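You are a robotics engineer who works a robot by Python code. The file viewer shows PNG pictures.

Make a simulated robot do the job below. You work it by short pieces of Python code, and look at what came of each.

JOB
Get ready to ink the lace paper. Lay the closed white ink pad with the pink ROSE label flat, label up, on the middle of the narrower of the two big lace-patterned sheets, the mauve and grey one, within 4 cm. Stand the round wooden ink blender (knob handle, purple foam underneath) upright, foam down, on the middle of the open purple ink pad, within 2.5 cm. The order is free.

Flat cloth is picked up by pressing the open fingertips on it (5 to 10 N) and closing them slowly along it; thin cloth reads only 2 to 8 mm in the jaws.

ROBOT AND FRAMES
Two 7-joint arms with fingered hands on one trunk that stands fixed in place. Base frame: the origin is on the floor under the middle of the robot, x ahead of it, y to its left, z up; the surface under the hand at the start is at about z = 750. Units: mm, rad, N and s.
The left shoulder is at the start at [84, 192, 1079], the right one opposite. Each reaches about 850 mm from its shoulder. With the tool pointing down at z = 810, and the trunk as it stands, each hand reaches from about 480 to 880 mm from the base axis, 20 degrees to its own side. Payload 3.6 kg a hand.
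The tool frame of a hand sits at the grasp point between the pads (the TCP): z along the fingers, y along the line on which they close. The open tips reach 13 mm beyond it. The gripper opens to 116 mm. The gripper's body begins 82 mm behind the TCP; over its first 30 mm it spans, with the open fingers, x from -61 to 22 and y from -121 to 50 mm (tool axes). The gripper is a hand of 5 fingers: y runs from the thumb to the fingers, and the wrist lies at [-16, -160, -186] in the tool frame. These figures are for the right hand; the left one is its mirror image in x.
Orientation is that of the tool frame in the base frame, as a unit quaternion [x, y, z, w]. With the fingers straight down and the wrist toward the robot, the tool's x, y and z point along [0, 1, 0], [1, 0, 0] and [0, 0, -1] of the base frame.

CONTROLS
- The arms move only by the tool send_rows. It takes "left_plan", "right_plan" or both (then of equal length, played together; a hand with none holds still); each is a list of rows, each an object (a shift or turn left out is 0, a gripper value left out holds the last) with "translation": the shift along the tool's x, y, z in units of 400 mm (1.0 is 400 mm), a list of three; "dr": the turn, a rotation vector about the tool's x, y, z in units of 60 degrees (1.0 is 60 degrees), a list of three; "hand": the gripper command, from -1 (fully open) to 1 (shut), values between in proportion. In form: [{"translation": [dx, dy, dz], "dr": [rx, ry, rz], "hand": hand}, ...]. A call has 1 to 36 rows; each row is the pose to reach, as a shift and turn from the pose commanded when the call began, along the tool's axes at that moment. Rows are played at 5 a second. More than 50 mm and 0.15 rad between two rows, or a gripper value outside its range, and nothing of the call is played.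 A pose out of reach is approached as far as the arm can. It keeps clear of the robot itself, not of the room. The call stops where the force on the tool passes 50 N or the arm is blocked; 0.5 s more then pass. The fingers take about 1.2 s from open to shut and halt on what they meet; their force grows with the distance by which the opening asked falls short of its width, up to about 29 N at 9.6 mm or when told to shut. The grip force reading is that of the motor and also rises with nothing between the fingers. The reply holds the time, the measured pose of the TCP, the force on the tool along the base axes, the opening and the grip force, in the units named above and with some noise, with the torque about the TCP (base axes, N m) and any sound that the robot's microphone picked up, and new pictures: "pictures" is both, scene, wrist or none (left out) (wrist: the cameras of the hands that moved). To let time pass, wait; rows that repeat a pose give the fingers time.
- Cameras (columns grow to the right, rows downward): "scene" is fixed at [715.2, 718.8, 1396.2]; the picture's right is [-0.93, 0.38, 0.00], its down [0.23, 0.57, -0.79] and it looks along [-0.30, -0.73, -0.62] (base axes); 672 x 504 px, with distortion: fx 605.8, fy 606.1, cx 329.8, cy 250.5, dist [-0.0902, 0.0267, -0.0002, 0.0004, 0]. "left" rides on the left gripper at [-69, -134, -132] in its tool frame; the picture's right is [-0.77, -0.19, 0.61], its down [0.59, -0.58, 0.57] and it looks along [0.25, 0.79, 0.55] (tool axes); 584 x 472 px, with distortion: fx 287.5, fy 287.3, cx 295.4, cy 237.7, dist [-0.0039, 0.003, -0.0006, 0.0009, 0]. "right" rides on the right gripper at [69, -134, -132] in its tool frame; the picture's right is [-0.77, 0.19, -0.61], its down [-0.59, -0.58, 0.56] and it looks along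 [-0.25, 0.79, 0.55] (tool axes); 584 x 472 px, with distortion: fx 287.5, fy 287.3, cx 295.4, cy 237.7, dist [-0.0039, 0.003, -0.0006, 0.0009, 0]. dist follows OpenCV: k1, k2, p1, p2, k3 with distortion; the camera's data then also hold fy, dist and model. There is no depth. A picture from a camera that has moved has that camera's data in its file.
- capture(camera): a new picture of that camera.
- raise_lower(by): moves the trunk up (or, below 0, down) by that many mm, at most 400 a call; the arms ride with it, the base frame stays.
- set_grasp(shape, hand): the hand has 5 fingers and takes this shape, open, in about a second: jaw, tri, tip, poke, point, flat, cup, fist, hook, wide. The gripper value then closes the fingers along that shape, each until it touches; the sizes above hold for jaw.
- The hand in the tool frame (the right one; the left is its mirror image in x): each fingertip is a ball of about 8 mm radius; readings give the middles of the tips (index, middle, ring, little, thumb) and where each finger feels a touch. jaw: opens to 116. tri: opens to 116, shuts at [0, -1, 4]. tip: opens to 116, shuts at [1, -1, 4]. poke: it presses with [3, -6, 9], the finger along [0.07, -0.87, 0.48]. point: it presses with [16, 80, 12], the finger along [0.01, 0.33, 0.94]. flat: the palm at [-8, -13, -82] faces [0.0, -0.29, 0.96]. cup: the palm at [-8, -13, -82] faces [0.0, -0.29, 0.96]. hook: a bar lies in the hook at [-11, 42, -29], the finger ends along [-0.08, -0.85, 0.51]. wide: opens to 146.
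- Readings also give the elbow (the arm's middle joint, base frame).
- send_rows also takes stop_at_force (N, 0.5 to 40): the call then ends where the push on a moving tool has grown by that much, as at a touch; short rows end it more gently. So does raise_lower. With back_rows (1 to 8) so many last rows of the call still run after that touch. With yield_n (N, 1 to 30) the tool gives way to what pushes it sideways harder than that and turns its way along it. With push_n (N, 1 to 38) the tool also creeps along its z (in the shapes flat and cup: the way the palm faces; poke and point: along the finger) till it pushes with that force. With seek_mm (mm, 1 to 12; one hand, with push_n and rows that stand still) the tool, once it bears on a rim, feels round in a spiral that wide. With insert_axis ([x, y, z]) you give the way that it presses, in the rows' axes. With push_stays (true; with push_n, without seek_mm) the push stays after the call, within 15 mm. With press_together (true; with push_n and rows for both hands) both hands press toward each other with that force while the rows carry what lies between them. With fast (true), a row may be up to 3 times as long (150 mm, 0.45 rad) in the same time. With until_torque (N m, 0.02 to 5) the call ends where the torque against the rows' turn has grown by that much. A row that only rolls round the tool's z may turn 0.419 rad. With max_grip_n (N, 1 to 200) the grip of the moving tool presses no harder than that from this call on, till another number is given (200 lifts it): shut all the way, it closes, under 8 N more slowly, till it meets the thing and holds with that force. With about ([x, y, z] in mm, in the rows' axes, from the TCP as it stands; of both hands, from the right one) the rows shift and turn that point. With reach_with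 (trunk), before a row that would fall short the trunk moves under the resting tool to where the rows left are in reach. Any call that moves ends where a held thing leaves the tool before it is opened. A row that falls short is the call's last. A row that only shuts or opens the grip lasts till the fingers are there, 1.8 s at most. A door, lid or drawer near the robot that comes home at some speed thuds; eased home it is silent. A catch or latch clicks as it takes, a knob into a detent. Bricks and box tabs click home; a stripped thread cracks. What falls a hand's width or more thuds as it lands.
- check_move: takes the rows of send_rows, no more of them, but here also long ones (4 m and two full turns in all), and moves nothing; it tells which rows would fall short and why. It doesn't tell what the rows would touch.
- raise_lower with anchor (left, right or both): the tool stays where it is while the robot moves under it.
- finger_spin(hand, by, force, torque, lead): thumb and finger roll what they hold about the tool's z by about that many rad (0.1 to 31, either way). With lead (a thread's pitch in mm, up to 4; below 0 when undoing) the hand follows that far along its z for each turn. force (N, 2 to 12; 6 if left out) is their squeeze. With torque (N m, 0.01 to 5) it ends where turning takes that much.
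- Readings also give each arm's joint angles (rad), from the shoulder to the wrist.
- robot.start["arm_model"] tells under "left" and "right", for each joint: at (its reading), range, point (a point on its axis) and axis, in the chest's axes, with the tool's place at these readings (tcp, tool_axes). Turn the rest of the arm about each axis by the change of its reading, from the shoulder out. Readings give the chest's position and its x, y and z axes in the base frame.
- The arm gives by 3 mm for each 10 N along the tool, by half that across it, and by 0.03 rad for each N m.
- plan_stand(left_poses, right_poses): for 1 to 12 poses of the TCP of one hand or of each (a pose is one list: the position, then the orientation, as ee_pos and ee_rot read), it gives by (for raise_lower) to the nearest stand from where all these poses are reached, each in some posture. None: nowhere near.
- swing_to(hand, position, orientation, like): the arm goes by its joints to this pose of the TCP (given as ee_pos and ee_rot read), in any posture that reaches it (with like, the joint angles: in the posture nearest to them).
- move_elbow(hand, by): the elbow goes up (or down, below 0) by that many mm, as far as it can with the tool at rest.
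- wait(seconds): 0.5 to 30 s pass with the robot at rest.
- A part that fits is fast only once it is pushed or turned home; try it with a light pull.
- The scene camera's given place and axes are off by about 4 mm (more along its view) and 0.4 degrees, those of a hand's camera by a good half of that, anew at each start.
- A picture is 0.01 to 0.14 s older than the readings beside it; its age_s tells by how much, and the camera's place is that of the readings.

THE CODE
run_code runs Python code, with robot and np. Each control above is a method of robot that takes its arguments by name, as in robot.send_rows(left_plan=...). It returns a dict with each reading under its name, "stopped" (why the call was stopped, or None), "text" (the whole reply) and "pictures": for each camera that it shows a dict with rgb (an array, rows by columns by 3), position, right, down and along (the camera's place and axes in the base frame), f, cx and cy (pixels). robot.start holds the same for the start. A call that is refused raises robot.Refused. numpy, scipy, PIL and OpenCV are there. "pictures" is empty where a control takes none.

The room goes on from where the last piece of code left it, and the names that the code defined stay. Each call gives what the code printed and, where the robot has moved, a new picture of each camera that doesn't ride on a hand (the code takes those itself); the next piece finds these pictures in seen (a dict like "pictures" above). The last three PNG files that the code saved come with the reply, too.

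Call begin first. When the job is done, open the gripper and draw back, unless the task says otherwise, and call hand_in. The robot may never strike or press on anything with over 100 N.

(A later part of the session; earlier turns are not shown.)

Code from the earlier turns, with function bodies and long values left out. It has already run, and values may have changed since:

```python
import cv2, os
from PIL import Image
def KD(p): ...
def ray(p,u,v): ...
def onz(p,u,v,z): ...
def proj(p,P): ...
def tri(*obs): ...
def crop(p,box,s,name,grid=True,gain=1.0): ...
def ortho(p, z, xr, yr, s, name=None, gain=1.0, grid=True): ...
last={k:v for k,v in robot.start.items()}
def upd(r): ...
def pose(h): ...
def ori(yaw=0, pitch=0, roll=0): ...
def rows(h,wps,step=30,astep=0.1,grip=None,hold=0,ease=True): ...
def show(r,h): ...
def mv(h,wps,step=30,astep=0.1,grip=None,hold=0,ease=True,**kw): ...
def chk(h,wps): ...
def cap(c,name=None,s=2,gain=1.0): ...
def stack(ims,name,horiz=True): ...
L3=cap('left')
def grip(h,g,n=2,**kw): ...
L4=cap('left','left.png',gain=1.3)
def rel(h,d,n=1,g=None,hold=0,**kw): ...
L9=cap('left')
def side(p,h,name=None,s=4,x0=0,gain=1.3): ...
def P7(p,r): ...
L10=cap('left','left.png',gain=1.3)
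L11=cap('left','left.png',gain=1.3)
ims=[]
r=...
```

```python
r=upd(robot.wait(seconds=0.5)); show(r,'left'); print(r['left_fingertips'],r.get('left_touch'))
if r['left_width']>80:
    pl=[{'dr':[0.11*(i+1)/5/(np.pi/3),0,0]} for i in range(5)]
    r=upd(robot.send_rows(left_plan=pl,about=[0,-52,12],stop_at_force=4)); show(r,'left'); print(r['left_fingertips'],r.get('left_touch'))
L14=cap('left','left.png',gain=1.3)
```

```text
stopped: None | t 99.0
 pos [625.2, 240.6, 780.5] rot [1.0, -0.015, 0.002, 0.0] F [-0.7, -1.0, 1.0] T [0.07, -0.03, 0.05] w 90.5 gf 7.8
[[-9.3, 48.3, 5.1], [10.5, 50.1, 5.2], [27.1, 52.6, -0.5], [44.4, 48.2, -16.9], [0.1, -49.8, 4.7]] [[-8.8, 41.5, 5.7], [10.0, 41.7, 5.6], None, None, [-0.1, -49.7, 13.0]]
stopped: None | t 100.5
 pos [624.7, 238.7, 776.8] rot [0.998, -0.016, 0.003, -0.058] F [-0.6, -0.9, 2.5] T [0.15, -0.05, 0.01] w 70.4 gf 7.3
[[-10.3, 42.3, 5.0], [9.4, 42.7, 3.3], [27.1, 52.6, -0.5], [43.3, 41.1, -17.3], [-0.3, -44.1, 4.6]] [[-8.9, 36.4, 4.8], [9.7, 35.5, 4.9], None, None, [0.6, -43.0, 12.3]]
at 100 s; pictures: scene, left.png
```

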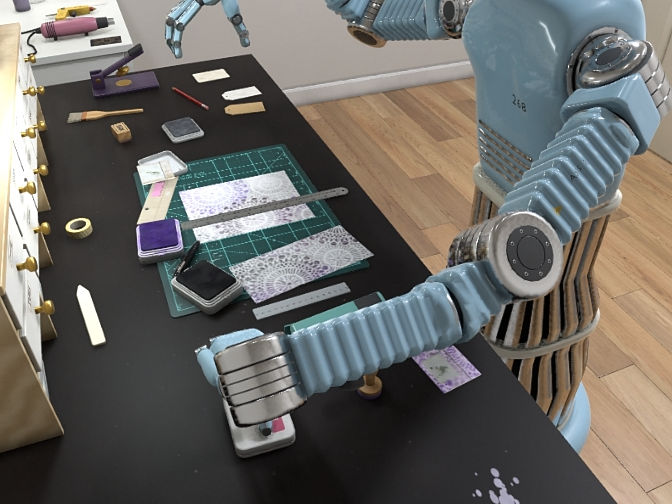

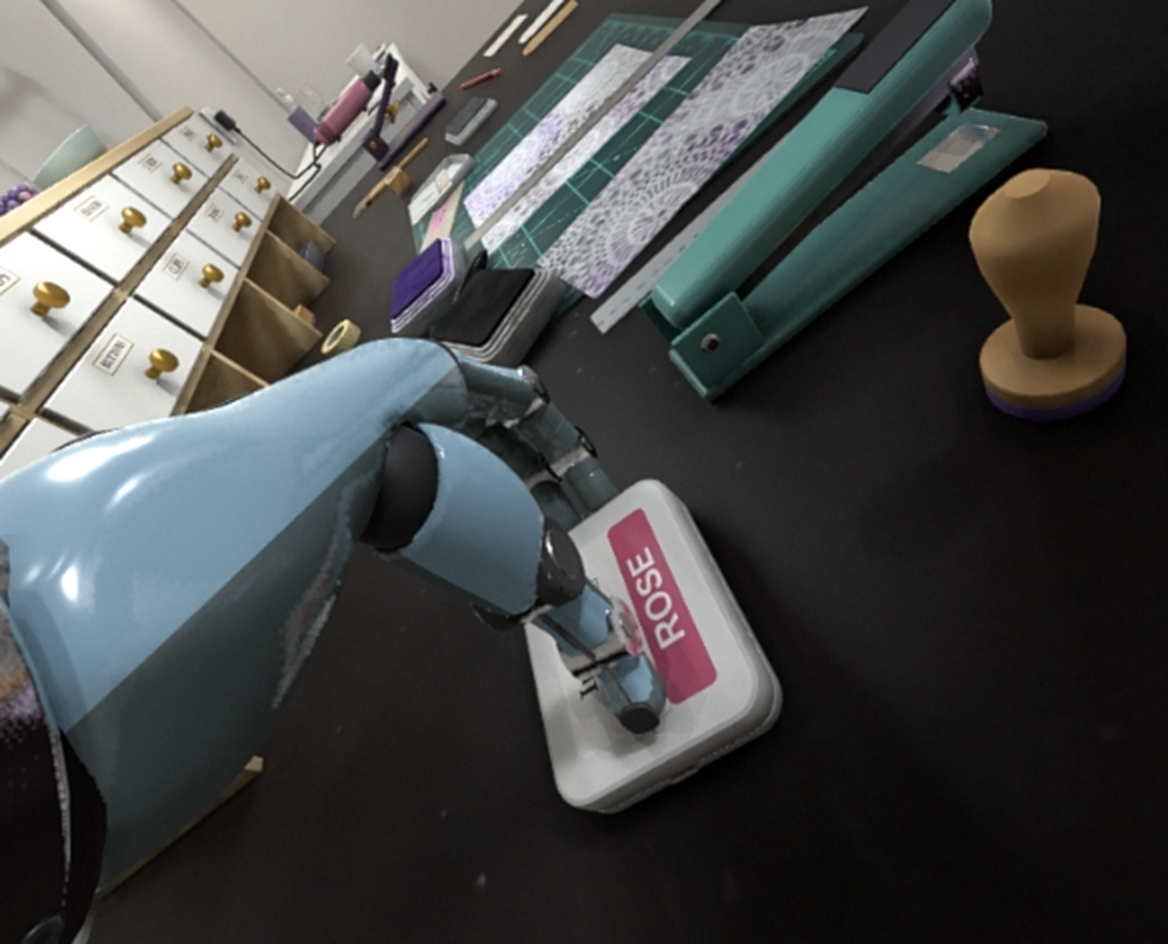

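```python
rel('left',(0,0,3),g=-0.05,hold=2)
rel('left',(0,0,8),g=-0.3,hold=1)
mv('left',[((620,245,880),ori(-88))],step=20,grip=-0.65,hold=2)
L15=cap('left','left.png',gain=1.3)
ortho(L15,769.5,(560,690),(180,320),3.5,'a.png',gain=1.4)
```

```text
stopped: None | t 101.3
 pos [623.9, 239.6, 778.0] rot [0.998, -0.016, 0.002, -0.055] F [1.0, -0.3, 0.0] T [0.01, -0.02, -0.01] w 77.5 gf 0.0
 touch None
stopped: None | t 102.1
 pos [624.2, 239.3, 786.3] rot [0.998, -0.016, 0.002, -0.055] F [0.1, 0.2, 0.1] T [0.02, 0.01, -0.03] w 94.8 gf 0.1
 touch None
stopped: None | t 103.9
 pos [618.9, 244.9, 878.5] rot [1.0, 0.019, -0.002, -0.001] F [-0.9, 0.0, 0.2] T [0.03, 0.02, 0.01] w 121.1 gf 0.1
at 104 s; pictures: scene, left.png, a.png
```

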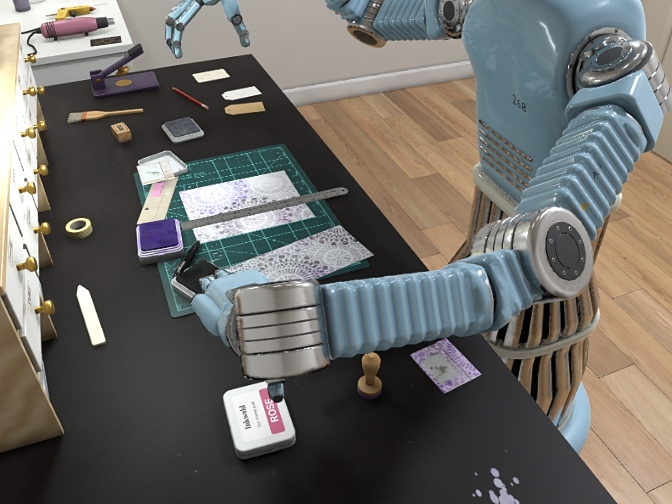

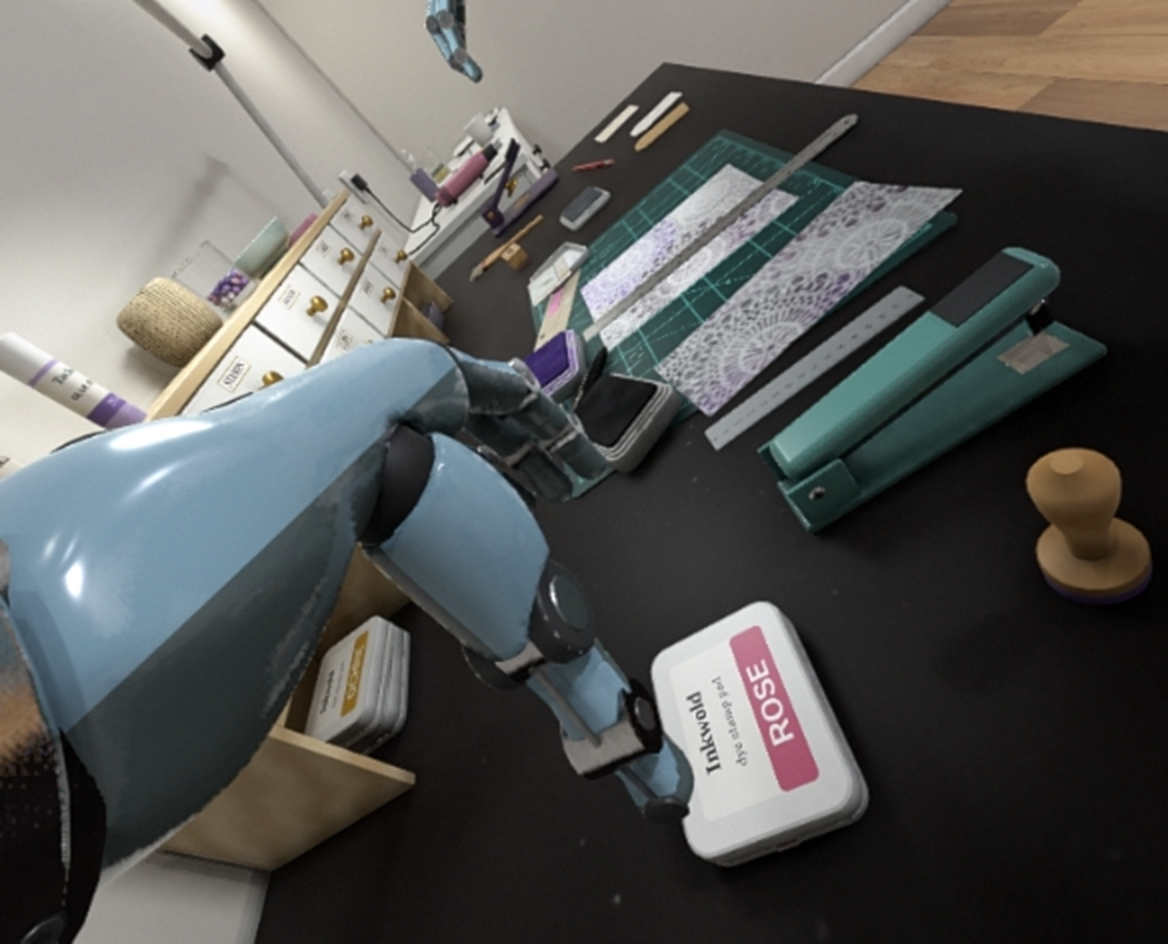

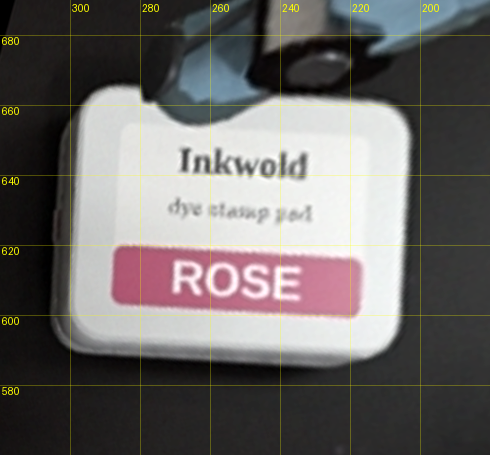

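```python
def padpose(p,z=768.5,c=(626,250),dbg=None):
    s=4;xr=(c[0]-70,c[0]+70);yr=(c[1]-70,c[1]+70)
    im=np.array(ortho(p,z,xr,yr,s,grid=False)).astype(float)
    m=((im[...,0]>im[...,1]*1.45)&(im[...,0]>50)&(im[...,2]>im[...,1]*1.08)).astype(np.uint8)
    m=cv2.morphologyEx(m,cv2.MORPH_CLOSE,np.ones((9,9)))
    cs,_=cv2.findContours(m,cv2.RETR_EXTERNAL,cv2.CHAIN_APPROX_NONE); k=max(cs,key=cv2.contourArea)
    k=k[:,0].astype(np.float32); W=np.stack([xr[1]-k[:,1]/s,yr[1]-k[:,0]/s],1).astype(np.float32)
    (cx,cy),(w,h),a=cv2.minAreaRect(W)
    if w<h: a+=90; w,h=h,w
    a=a%180
    return np.array([cx,cy]),w,h,a
for nm,p in [('L3',L3),('L4',L4),('L9',L9),('L10',L10),('L11',L11),('L15',L15)]:
    print(nm,padpose(p),padpose(p,772)[0])
mv('left',[((615,270,900),ori(-58))],hold=2)
L16=cap('left','left.png',gain=1.3); print(padpose(L16),padpose(L16,772)[0])
ortho(L16,768.5,(560,690),(180,320),6,'a.png',gain=1.4)
```

```text
L3 (array([616.24993896, 238.25      ]), 69.99998474121094, 15.999998092651367, 90.0) [614.5 238.5]
L4 (array([615.87493896, 237.25      ]), 70.49998474121094, 16.249996185302734, 90.0) [614.125 236.75 ]
L9 (array([612.01196289, 239.60507202]), 70.00088500976562, 16.40275764465332, 88.50045776367188) [610.3994751  239.04589844]
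L10 (array([608.76062012, 238.48080444]), 68.90245056152344, 16.15400505065918, 87.84703826904297) [608.50830078 240.25798035]
L11 (array([608.13299561, 236.93890381]), 69.92572784423828, 16.340782165527344, 88.53119659423828) [607.03497314 239.93443298]
L15 (array([610.16168213, 252.58428955]), 69.64397430419922, 16.39618682861328, 87.0390625) [609.11297607 254.35067749]
stopped: None | t 106.0
 pos [615.5, 268.9, 899.4] rot [0.96, 0.278, 0.001, 0.001] F [0.5, -0.5, -0.4] T [-0.02, 0.01, 0.0] w 121.1 gf 0.2
(array([610.77349854, 250.97695923]), 70.16573333740234, 16.3404483795166, 86.68905639648438) [609.10351562 252.23731995]
at 106 s; pictures: scene, left.png, a.png
```

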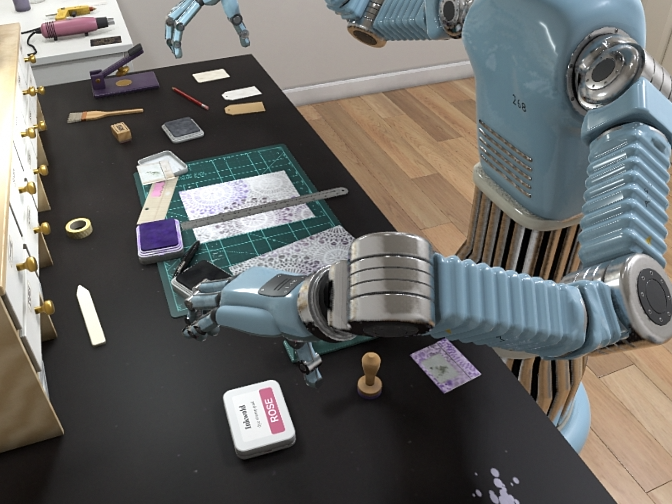

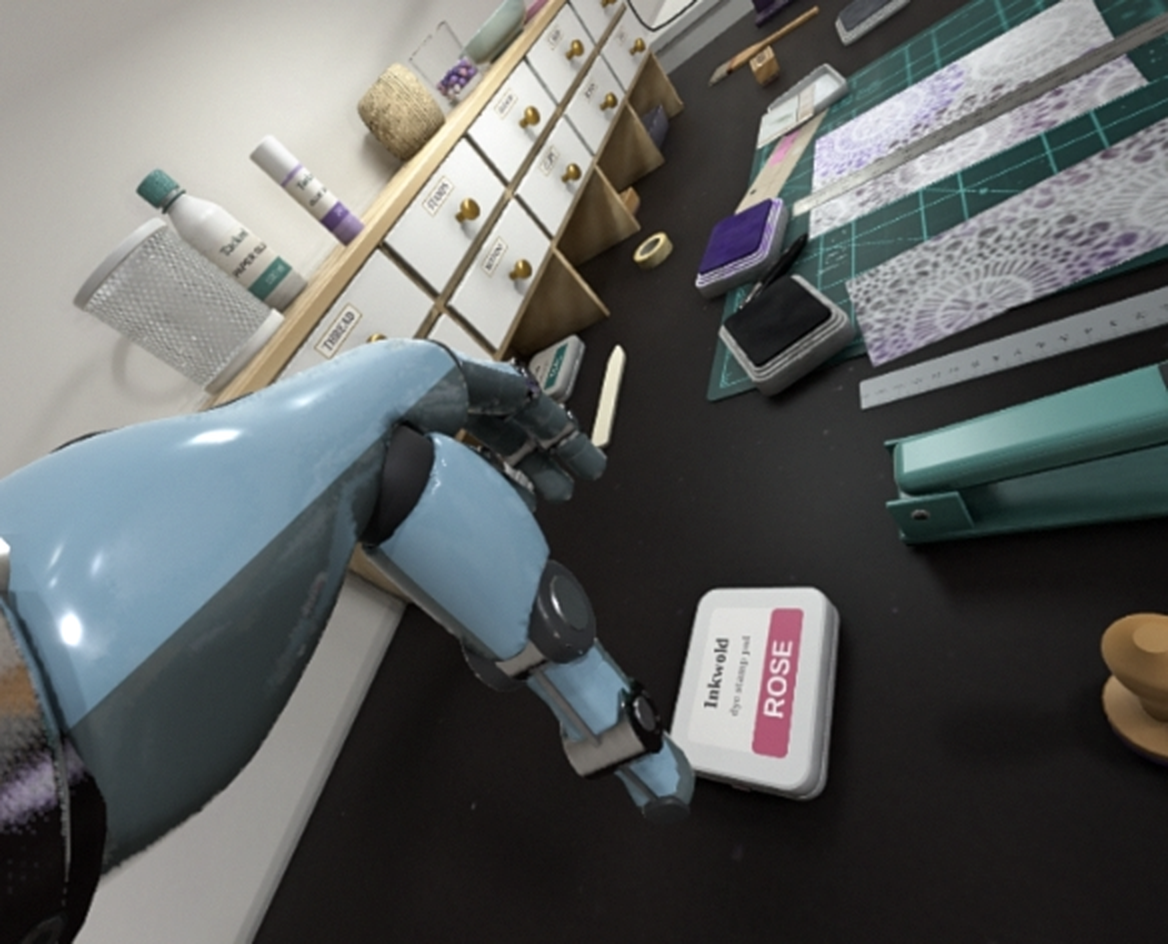

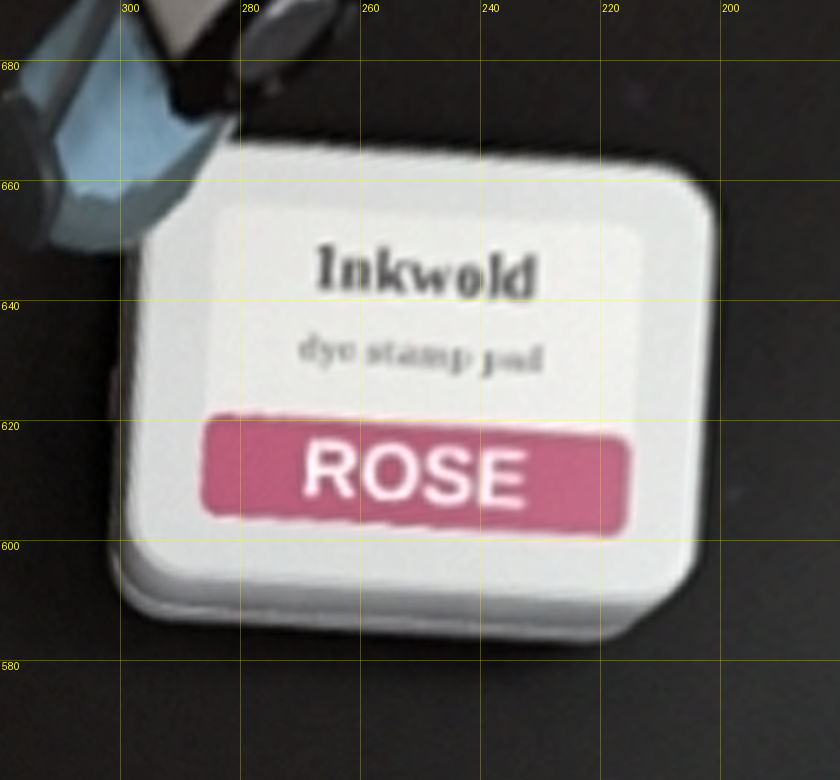

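```python
grip('left',-0.85)
T=np.array([626.8,251.3]); Q=ori(-58.1)
mv('left',[((*T,850),Q),((*T,795),Q)],step=20,hold=2)
L17=cap('left'); print(padpose(L17,770))
p=pose('left')[0]
rel('left',(T[0]-p[0],T[1]-p[1],772-p[2]),n=4,hold=2,stop_at_force=3)
p=pose('left')[0]
rel('left',(T[0]-p[0],T[1]-p[1],765.3-p[2]),n=3,hold=2,stop_at_force=2.5)
print(last['left_joint angles'],last['left_elbow'])
L18=cap('left','left.png',gain=1.3); print(padpose(L18,770))
```

```text
stopped: None | t 107.0
 pos [615.4, 268.6, 899.4] rot [0.961, 0.278, 0.001, 0.001] F [1.6, -0.4, 0.0] T [0.02, 0.02, 0.03] w 136.0 gf 0.0
 tips [[-9.1, 75.9, -1.7], [10.5, 75.1, -1.2], [27.7, 74.4, -5.3], [45.8, 74.0, -26.6], [-0.2, -76.2, -1.9]]
stopped: None | t 109.5
 pos [625.7, 252.4, 795.4] rot [0.962, 0.273, 0.001, 0.001] F [0.1, -0.3, 0.0] T [-0.01, 0.02, 0.01] w 136.0 gf 0.0
(array([608.76928711, 255.27844238]), 68.58880615234375, 16.18016815185547, 86.84516143798828)
stopped: None | t 111.0
 pos [627.6, 252.3, 771.5] rot [0.962, 0.273, 0.001, 0.001] F [0.1, 0.0, -0.7] T [0.0, -0.03, -0.02] w 136.0 gf 0.0
 touch None
stopped: None | t 112.2
 pos [627.1, 249.6, 765.0] rot [0.962, 0.273, 0.001, 0.001] F [0.0, 0.4, -1.2] T [-0.01, 0.01, 0.03] w 136.0 gf 0.2
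 touch None
[0.745, 0.801, -0.112, 1.213, 1.492, -1.293, -1.012] [267.3, 385.4, 915.9]
(array([608.00701904, 249.11213684]), 59.07019805908203, 16.1439208984375, 86.91781616210938)
at 112 s; pictures: scene, left.png
```

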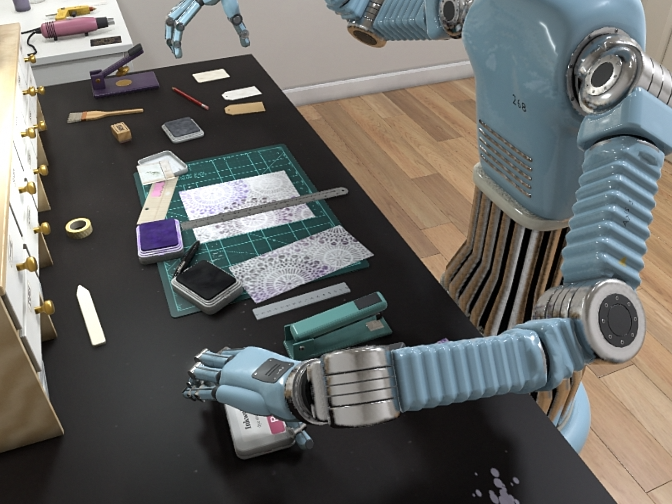

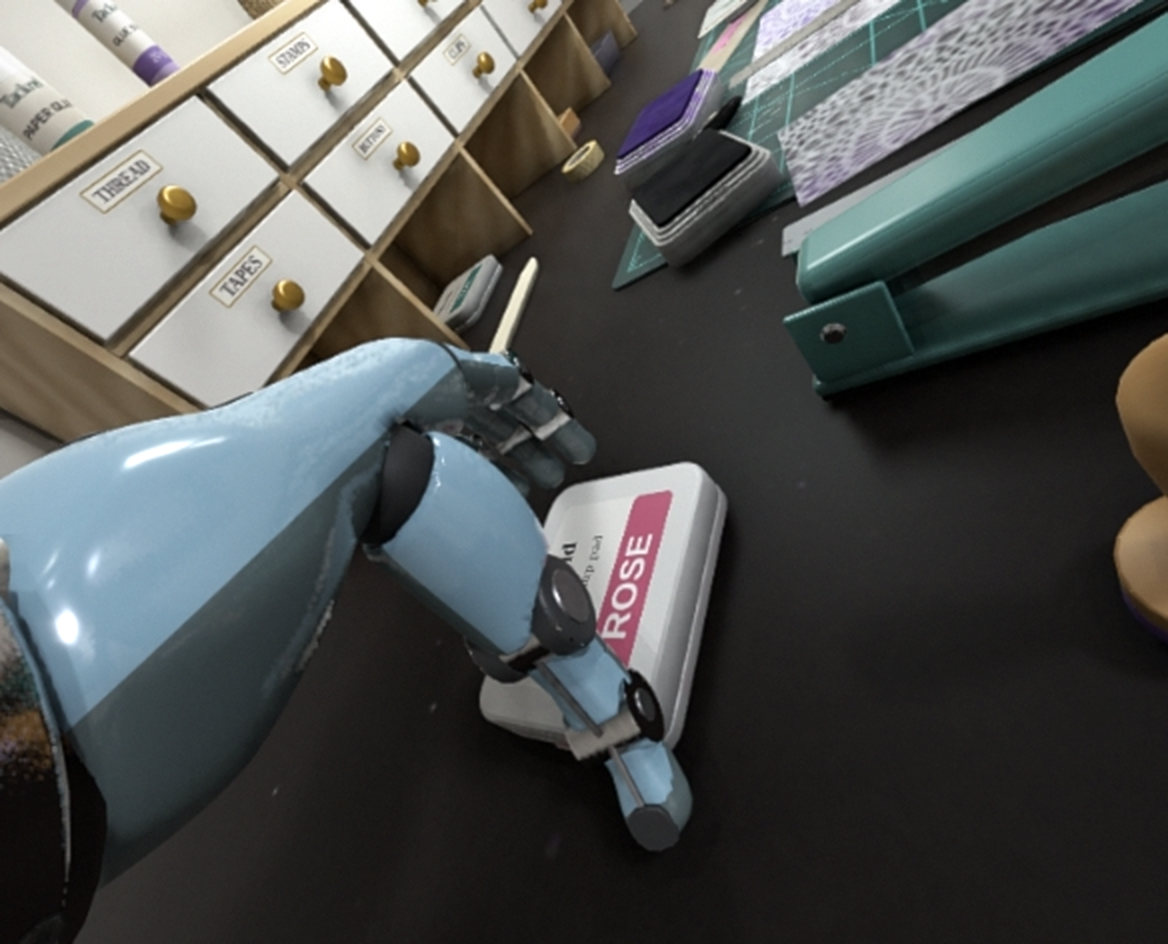

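```python
from PIL import ImageDraw
def overlay(p,z,xr,yr,s,h='left',gain=1.4):
    im=ortho(p,z,xr,yr,s,gain=gain); d=ImageDraw.Draw(im,'RGBA'); p0,r0=pose(h)
    for t in last[h+'_fingertips']:
        w=p0+r0.apply(t); u=(yr[1]-w[1])*s; v=(xr[1]-w[0])*s
        d.ellipse([u-8*s,v-8*s,u+8*s,v+8*s],outline=(255,0,0,255))
    a=p0+r0.apply([0,70,0]); b=p0+r0.apply([0,-70,0])
    d.line([((yr[1]-a[1])*s,(xr[1]-a[0])*s),((yr[1]-b[1])*s,(xr[1]-b[0])*s)],fill=(0,255,0,200))
    return im
grip('left',-0.66)
L19=cap('left'); S4=cap('scene')
stack([overlay(p,770,(550,700),(175,325),3.5) for p in (L16,L17,L19)],'a.png')
crop(S4,(170,340,340,480),5,'c1.png')
```

```text
stopped: None | t 113.8
 pos [627.4, 249.7, 764.8] rot [0.962, 0.273, 0.001, 0.001] F [0.4, -0.2, 0.1] T [0.01, -0.04, -0.01] w 122.5 gf 0.0
 tips [[-9.3, 68.2, 3.9], [10.4, 67.6, 2.4], [26.9, 68.6, -1.4], [44.2, 68.8, -22.9], [0.4, -67.6, 4.4]]
at 114 s; pictures: scene, a.png, c1.png
```

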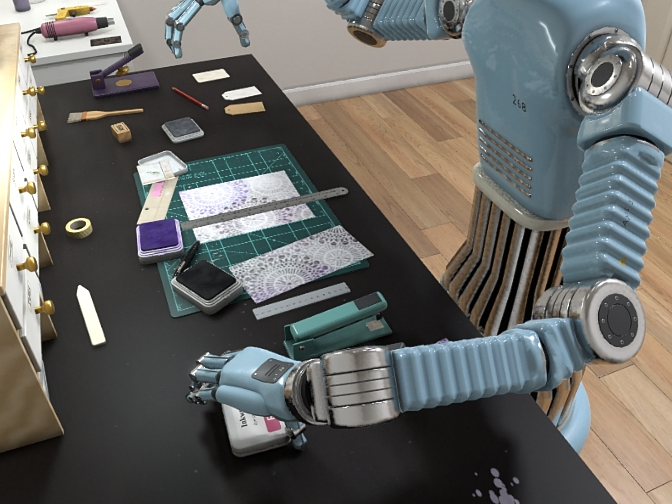

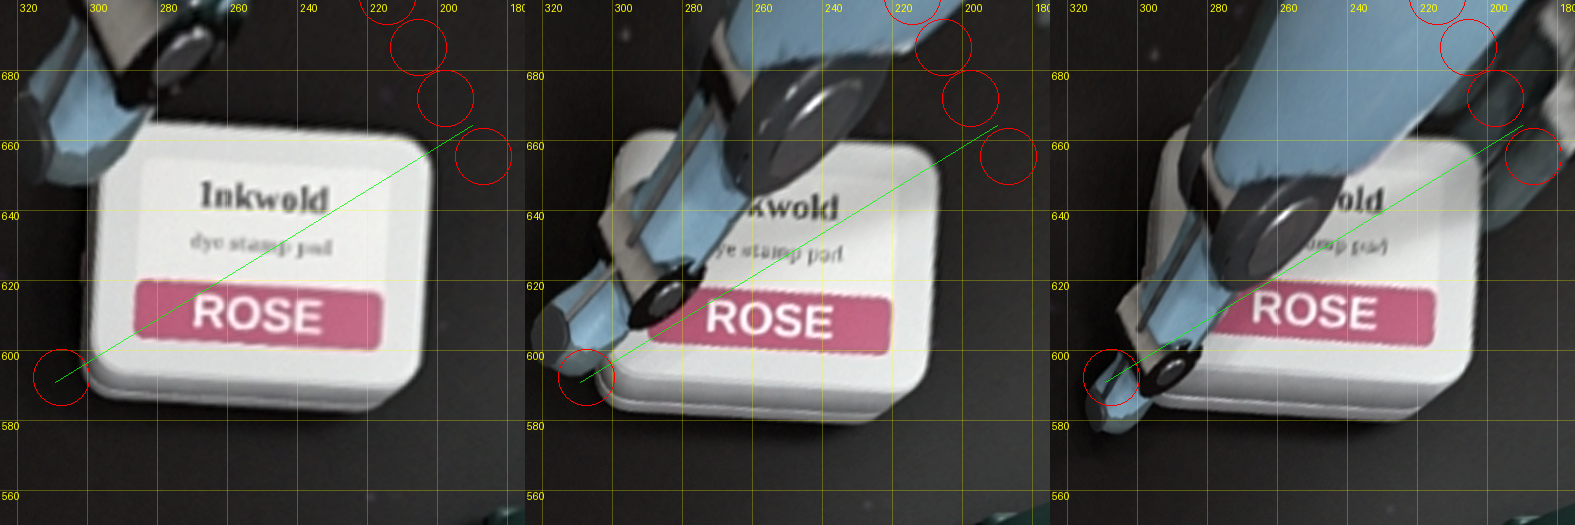

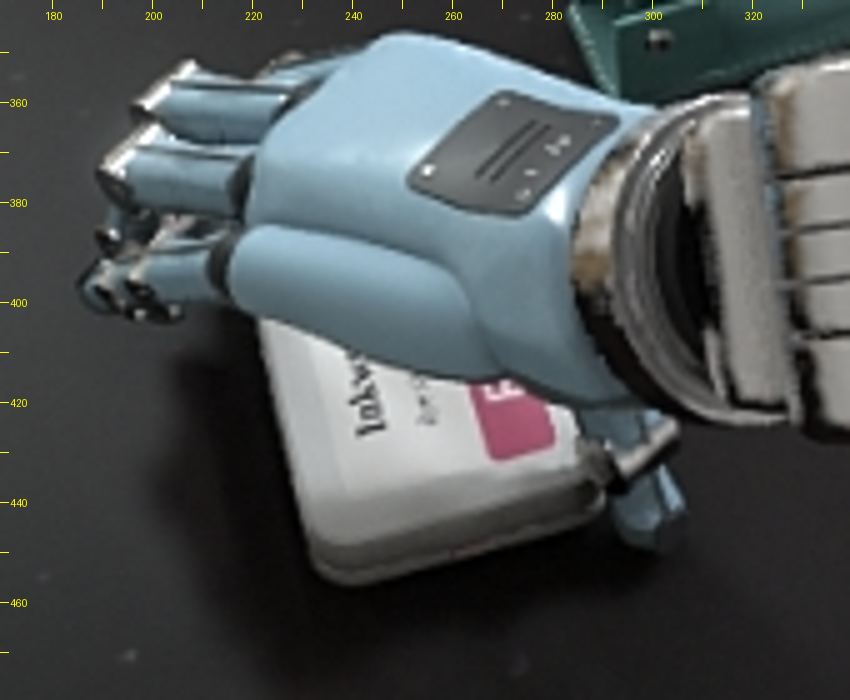

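```python
r=grip('left',1,n=3,max_grip_n=7); print(r.get('left_touch'))
r=upd(robot.wait(seconds=0.6)); show(r,'left'); print(r['left_fingertips'],r.get('left_touch'))
L20=cap('left','left.png',gain=1.3)
overlay(L20,770,(550,700),(175,325),4).save('a.png')
```

```text
stopped: None | t 115.2
 pos [627.4, 249.6, 764.7] rot [0.962, 0.273, 0.001, 0.001] F [-0.2, -0.4, 0.5] T [-0.04, -0.01, 0.01] w 108.1 gf 6.9
 tips [[-8.7, 57.3, 4.8], [10.6, 58.9, 4.3], [27.0, 54.0, -0.7], [43.8, 55.7, -16.2], [-0.2, -63.4, 3.6]]
[[-4.6, 52.0, 4.8], [6.6, 53.9, 4.9], None, None, [2.9, -57.8, -2.3]]
stopped: None | t 115.8
 pos [627.3, 249.6, 765.0] rot [0.962, 0.273, 0.001, 0.002] F [0.1, 0.0, 1.4] T [0.09, 0.03, 0.02] w 99.9 gf 7.1
[[-8.8, 55.6, 4.7], [10.6, 58.9, 4.3], [27.1, 52.5, -0.6], [43.8, 55.7, -16.2], [0.6, -64.4, 5.2]] [[-5.1, 50.3, 4.9], [7.5, 55.0, 4.7], None, None, [3.5, -56.6, -1.7]]
at 116 s; pictures: scene, left.png, a.png
```

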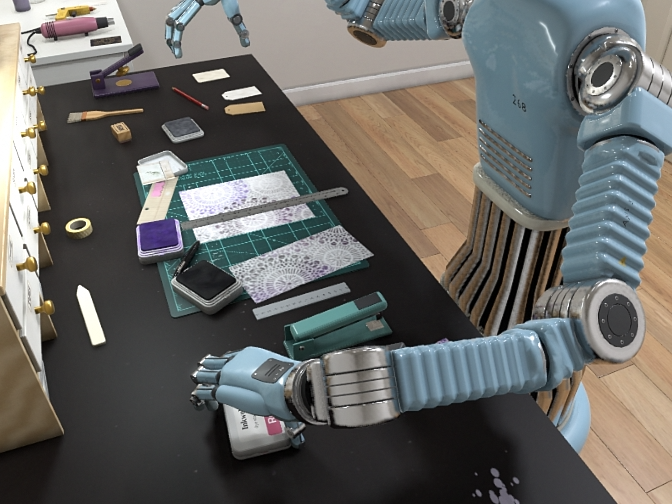

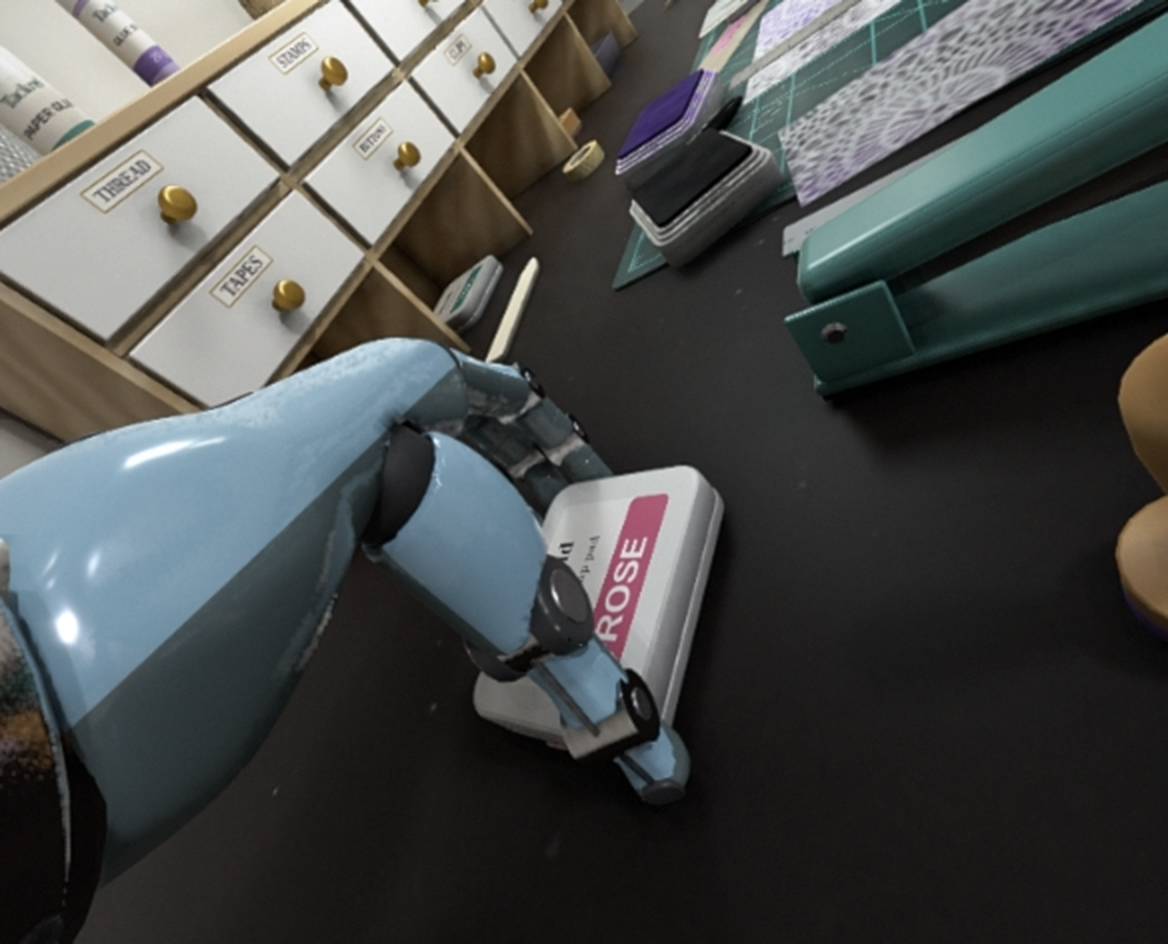

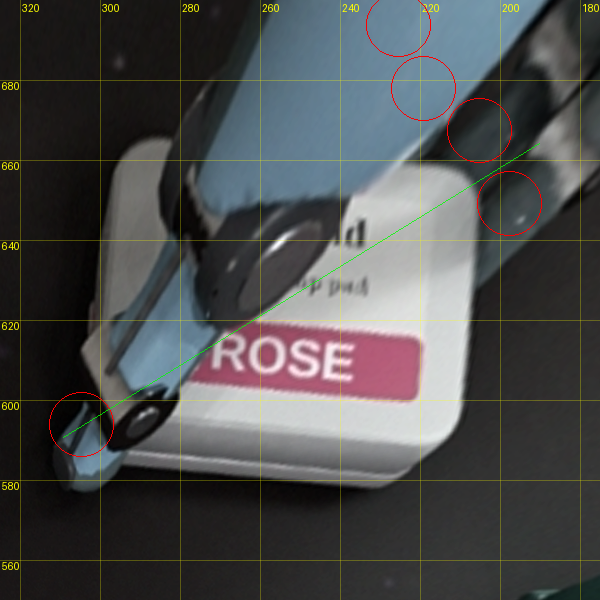

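```python
ims=[]
for i in range(3):
    r=rel('left',(0,0,3),n=1,hold=3); print(r['left_fingertips'])
    p=cap('left'); ims.append(Image.fromarray(p['rgb']).crop((230,190,400,410)).resize((510,660),Image.BICUBIC))
    t=r.get('left_touch')
    if r['stopped'] or r['left_width']<90 or not(t and t[4]) or t[4][2]>5.5: break
stack(ims,'a.png')
```

```text
stopped: stopped in row 4 (left hand): the held thing left the tool; the commanded pose is now the measured one | t 117.1
 pos [627.2, 250.3, 769.7] rot [0.962, 0.273, 0.001, 0.001] F [0.7, -0.3, 0.4] T [0.03, 0.01, 0.02] w 87.6 gf 7.5
 touch [None, [8.5, 43.4, 4.3], None, None, [3.8, -44.7, 0.7]]
[[-9.3, 45.1, 5.0], [9.7, 49.6, 3.2], [26.4, 43.3, -1.6], [44.3, 46.1, -15.4], [-0.4, -53.1, 5.2]]
at 117 s; pictures: scene, a.png
```

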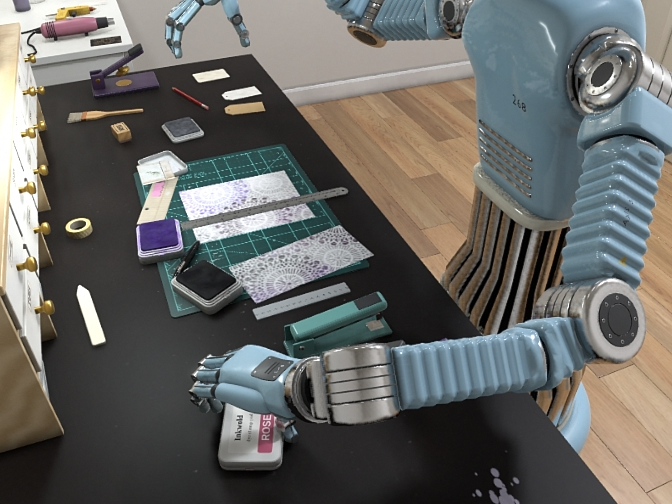

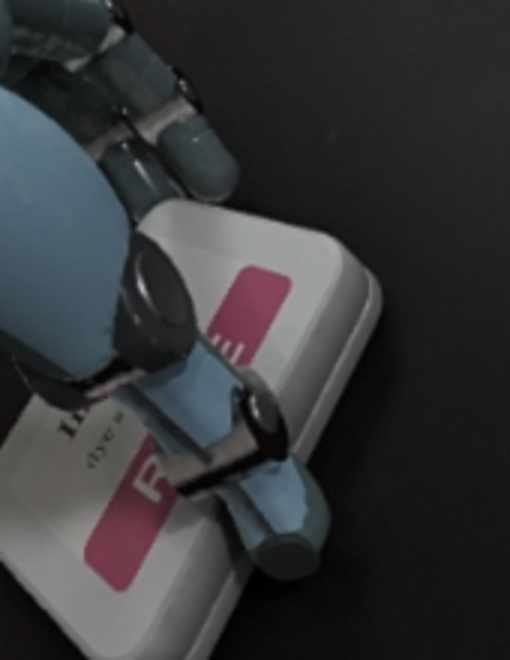

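```python
grip('left',-0.55)
mv('left',[((627,250,880),ori(-58))],step=15,hold=1)
mv('left',[((615,280,900),ori(-30))],hold=2)
L21=cap('left','left.png',gain=1.3); print(padpose(L21,770))
ortho(L21,770,(550,710),(175,335),4,'a.png',gain=1.4)
```

```text
stopped: None | t 118.6
 pos [627.2, 250.2, 769.5] rot [0.962, 0.273, 0.001, 0.001] F [-0.2, 0.0, 0.0] T [0.03, 0.01, 0.02] w 114.2 gf 0.0
 tips [[-9.1, 64.5, 5.8], [10.4, 64.1, 4.1], [27.3, 64.7, -1.0], [44.0, 65.5, -19.4], [-0.2, -65.5, 3.9]]
stopped: None | t 121.0
 pos [626.6, 251.7, 879.0] rot [0.962, 0.273, 0.001, 0.001] F [-0.7, -0.2, 0.3] T [0.0, 0.03, 0.0] w 111.6 gf 0.0
stopped: None | t 122.9
 pos [617.1, 280.2, 901.7] rot [0.865, 0.502, 0.0, -0.001] F [0.2, -0.4, 0.2] T [-0.01, -0.03, 0.01] w 111.6 gf 0.0
(array([626.74884033, 276.07409668]), 70.03924560546875, 16.151596069335938, 68.69068908691406)
at 123 s; pictures: scene, left.png, a.png
```

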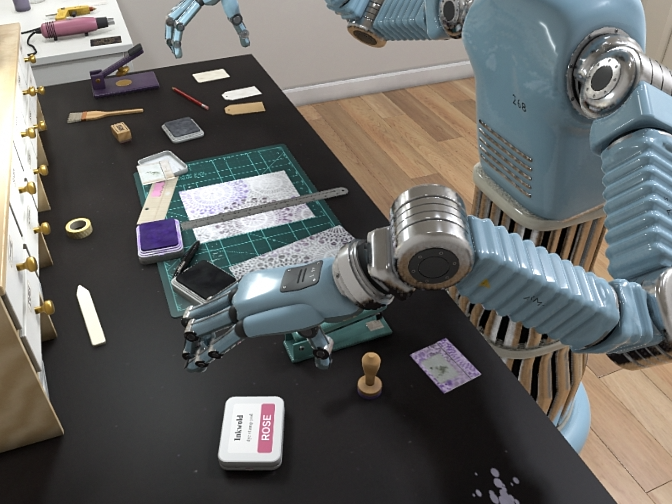

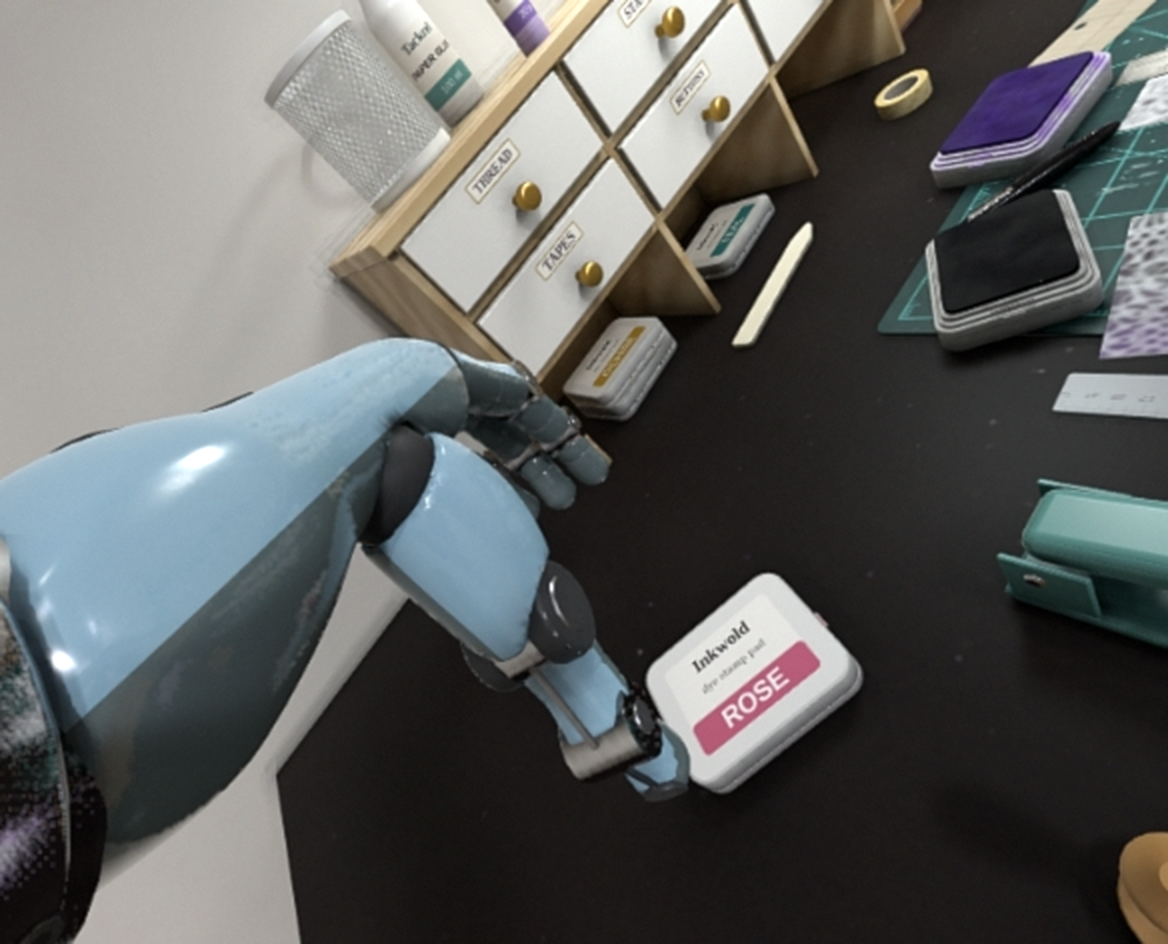

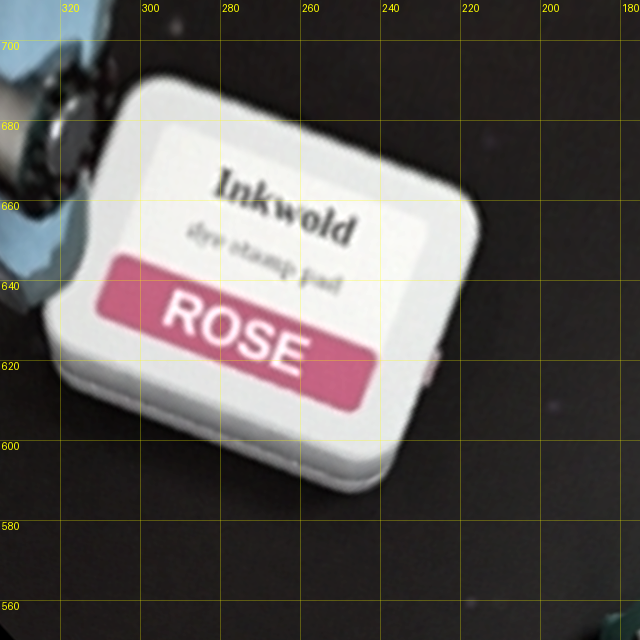

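```python
def hv(w,full=146): return 1-2*w/full
T=np.array([641.5,270.5]); Q=ori(-21.3)
grip('left',hv(108))
chk('left',[((*T,765),Q),((625,268,765),ori(30))])
mv('left',[((*T,850),Q),((*T,795),Q)],step=20,hold=2)
p=pose('left')[0]
rel('left',(T[0]-p[0],T[1]-p[1],772-p[2]),n=4,hold=2,stop_at_force=3)
p=pose('left')[0]
rel('left',(T[0]-p[0],T[1]-p[1],765.3-p[2]),n=3,hold=2,stop_at_force=2.5)
grip('left',hv(86))
r=grip('left',hv(74.5),n=3,max_grip_n=200); print(r.get('left_touch'))
L22=cap('left','left.png',gain=1.3)
```

```text
stopped: None | t 123.8
 pos [617.1, 280.1, 901.6] rot [0.865, 0.501, 0.001, -0.001] F [-0.4, -0.3, 0.6] T [-0.02, -0.02, 0.02] w 110.6 gf 0.0
 tips [[-9.0, 61.5, 6.1], [10.6, 63.3, 4.8], [27.2, 62.8, 0.6], [44.0, 64.0, -18.3], [-0.3, -62.4, 4.9]]
every row is in reach
left fingertips at the last pose, as now bent (base frame): [[681.0, 290.0, 759.0], [672.0, 307.0, 759.0], [664.0, 321.0, 764.0], [656.0, 336.0, 782.0], [569.0, 235.0, 760.0]]
stopped: None | t 126.4
 pos [639.2, 267.5, 794.5] rot [0.825, 0.566, -0.004, -0.001] F [1.1, 0.1, -0.8] T [0.0, 0.0, 0.02] w 107.9 gf 0.0
stopped: None | t 127.9
 pos [641.8, 271.3, 770.1] rot [0.825, 0.566, -0.004, -0.001] F [1.1, -0.5, -0.1] T [0.0, 0.02, 0.0] w 107.9 gf 0.0
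 touch None
stopped: None | t 129.1
 pos [641.8, 269.3, 766.2] rot [0.825, 0.566, -0.004, -0.001] F [0.2, 0.2, -0.1] T [-0.01, -0.01, 0.0] w 107.9 gf 0.1
 touch None
stopped: None | t 130.7
 pos [641.8, 269.3, 766.3] rot [0.825, 0.566, -0.004, -0.001] F [0.7, 0.1, -0.1] T [-0.01, 0.02, 0.05] w 84.8 gf 0.0
 tips [[-8.9, 50.2, 5.4], [10.2, 49.8, 4.8], [28.5, 51.6, 0.0], [44.1, 54.6, -16.5], [-0.3, -51.4, 3.6]]
stopped: None | t 132.2
 pos [642.4, 270.7, 767.1] rot [0.825, 0.566, -0.004, -0.001] F [-0.1, 0.3, 1.6] T [0.05, 0.1, -0.03] w 74.8 gf 3.3
 tips [[-8.8, 46.7, 4.3], [10.0, 46.2, 3.7], [28.0, 46.2, -1.3], [44.4, 44.5, -15.6], [0.8, -44.8, 5.1]]
[[-9.3, 40.9, 3.2], [9.5, 39.6, 4.2], [27.7, 40.1, 0.1], None, [-1.6, -34.9, -2.2]]
at 132 s; pictures: scene, left.png
```

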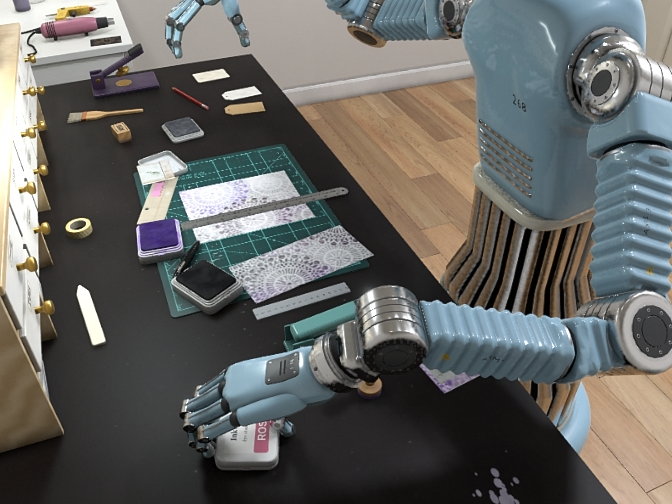

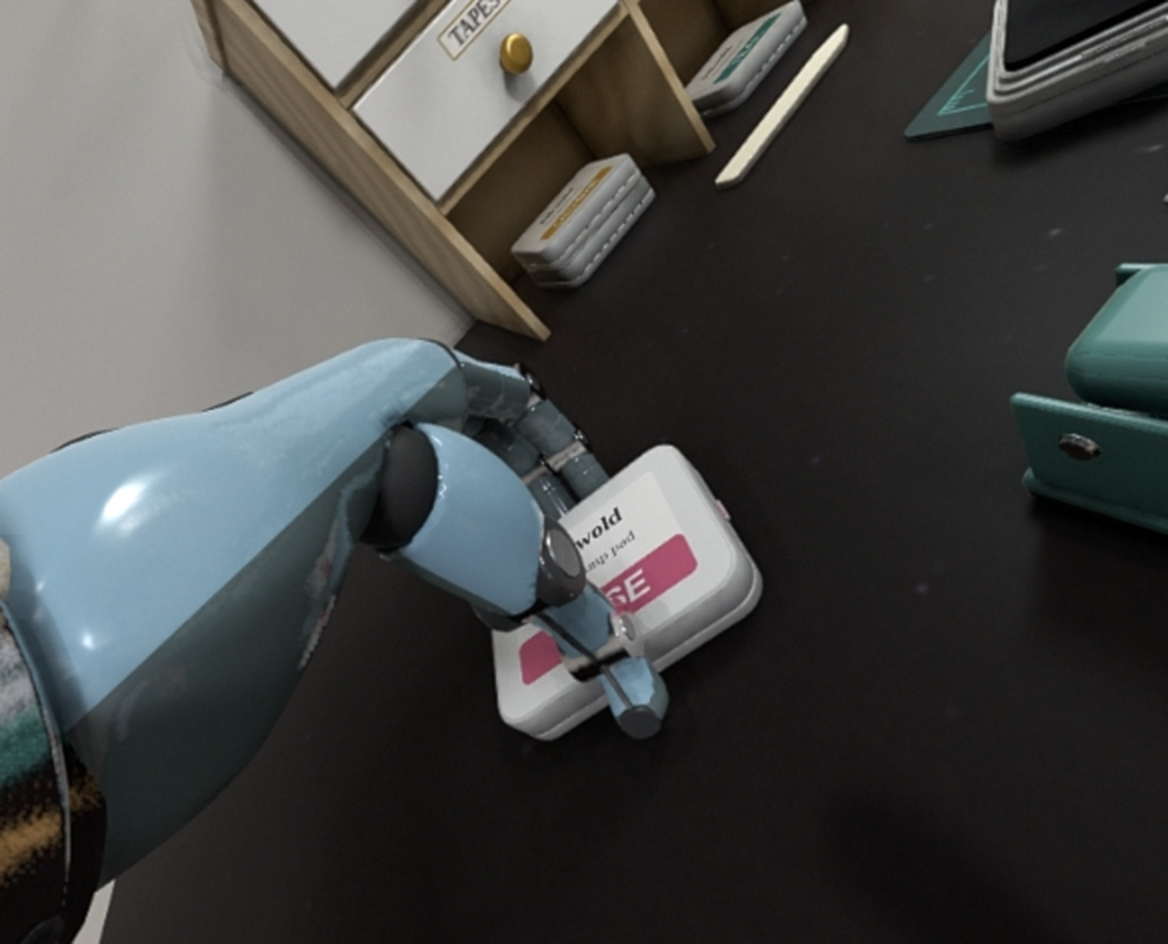

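```python
mv('left',[((625,268,766.3),ori(30))],astep=0.06,hold=2,stop_at_force=8)
print(last['left_fingertips'],last.get('left_touch'),last['left_elbow'])
L23=cap('left','left.png',gain=1.3)
```

```text
stopped: None | t 136.2
 pos [623.3, 267.4, 767.3] rot [0.5, 0.866, 0.0, 0.0] F [-0.6, 0.2, 3.0] T [-0.05, 0.09, -0.03] w 75.5 gf 3.4
[[-8.8, 46.7, 4.3], [10.0, 46.2, 3.7], [28.0, 46.2, -1.3], [44.4, 44.5, -15.6], [-0.3, -46.2, 5.2]] [[-8.8, 39.5, 3.9], [10.9, 39.5, 4.3], [28.2, 40.6, -1.5], None, [-1.6, -36.2, -2.5]] [237.0, 316.3, 837.4]
at 136 s; pictures: scene, left.png
```

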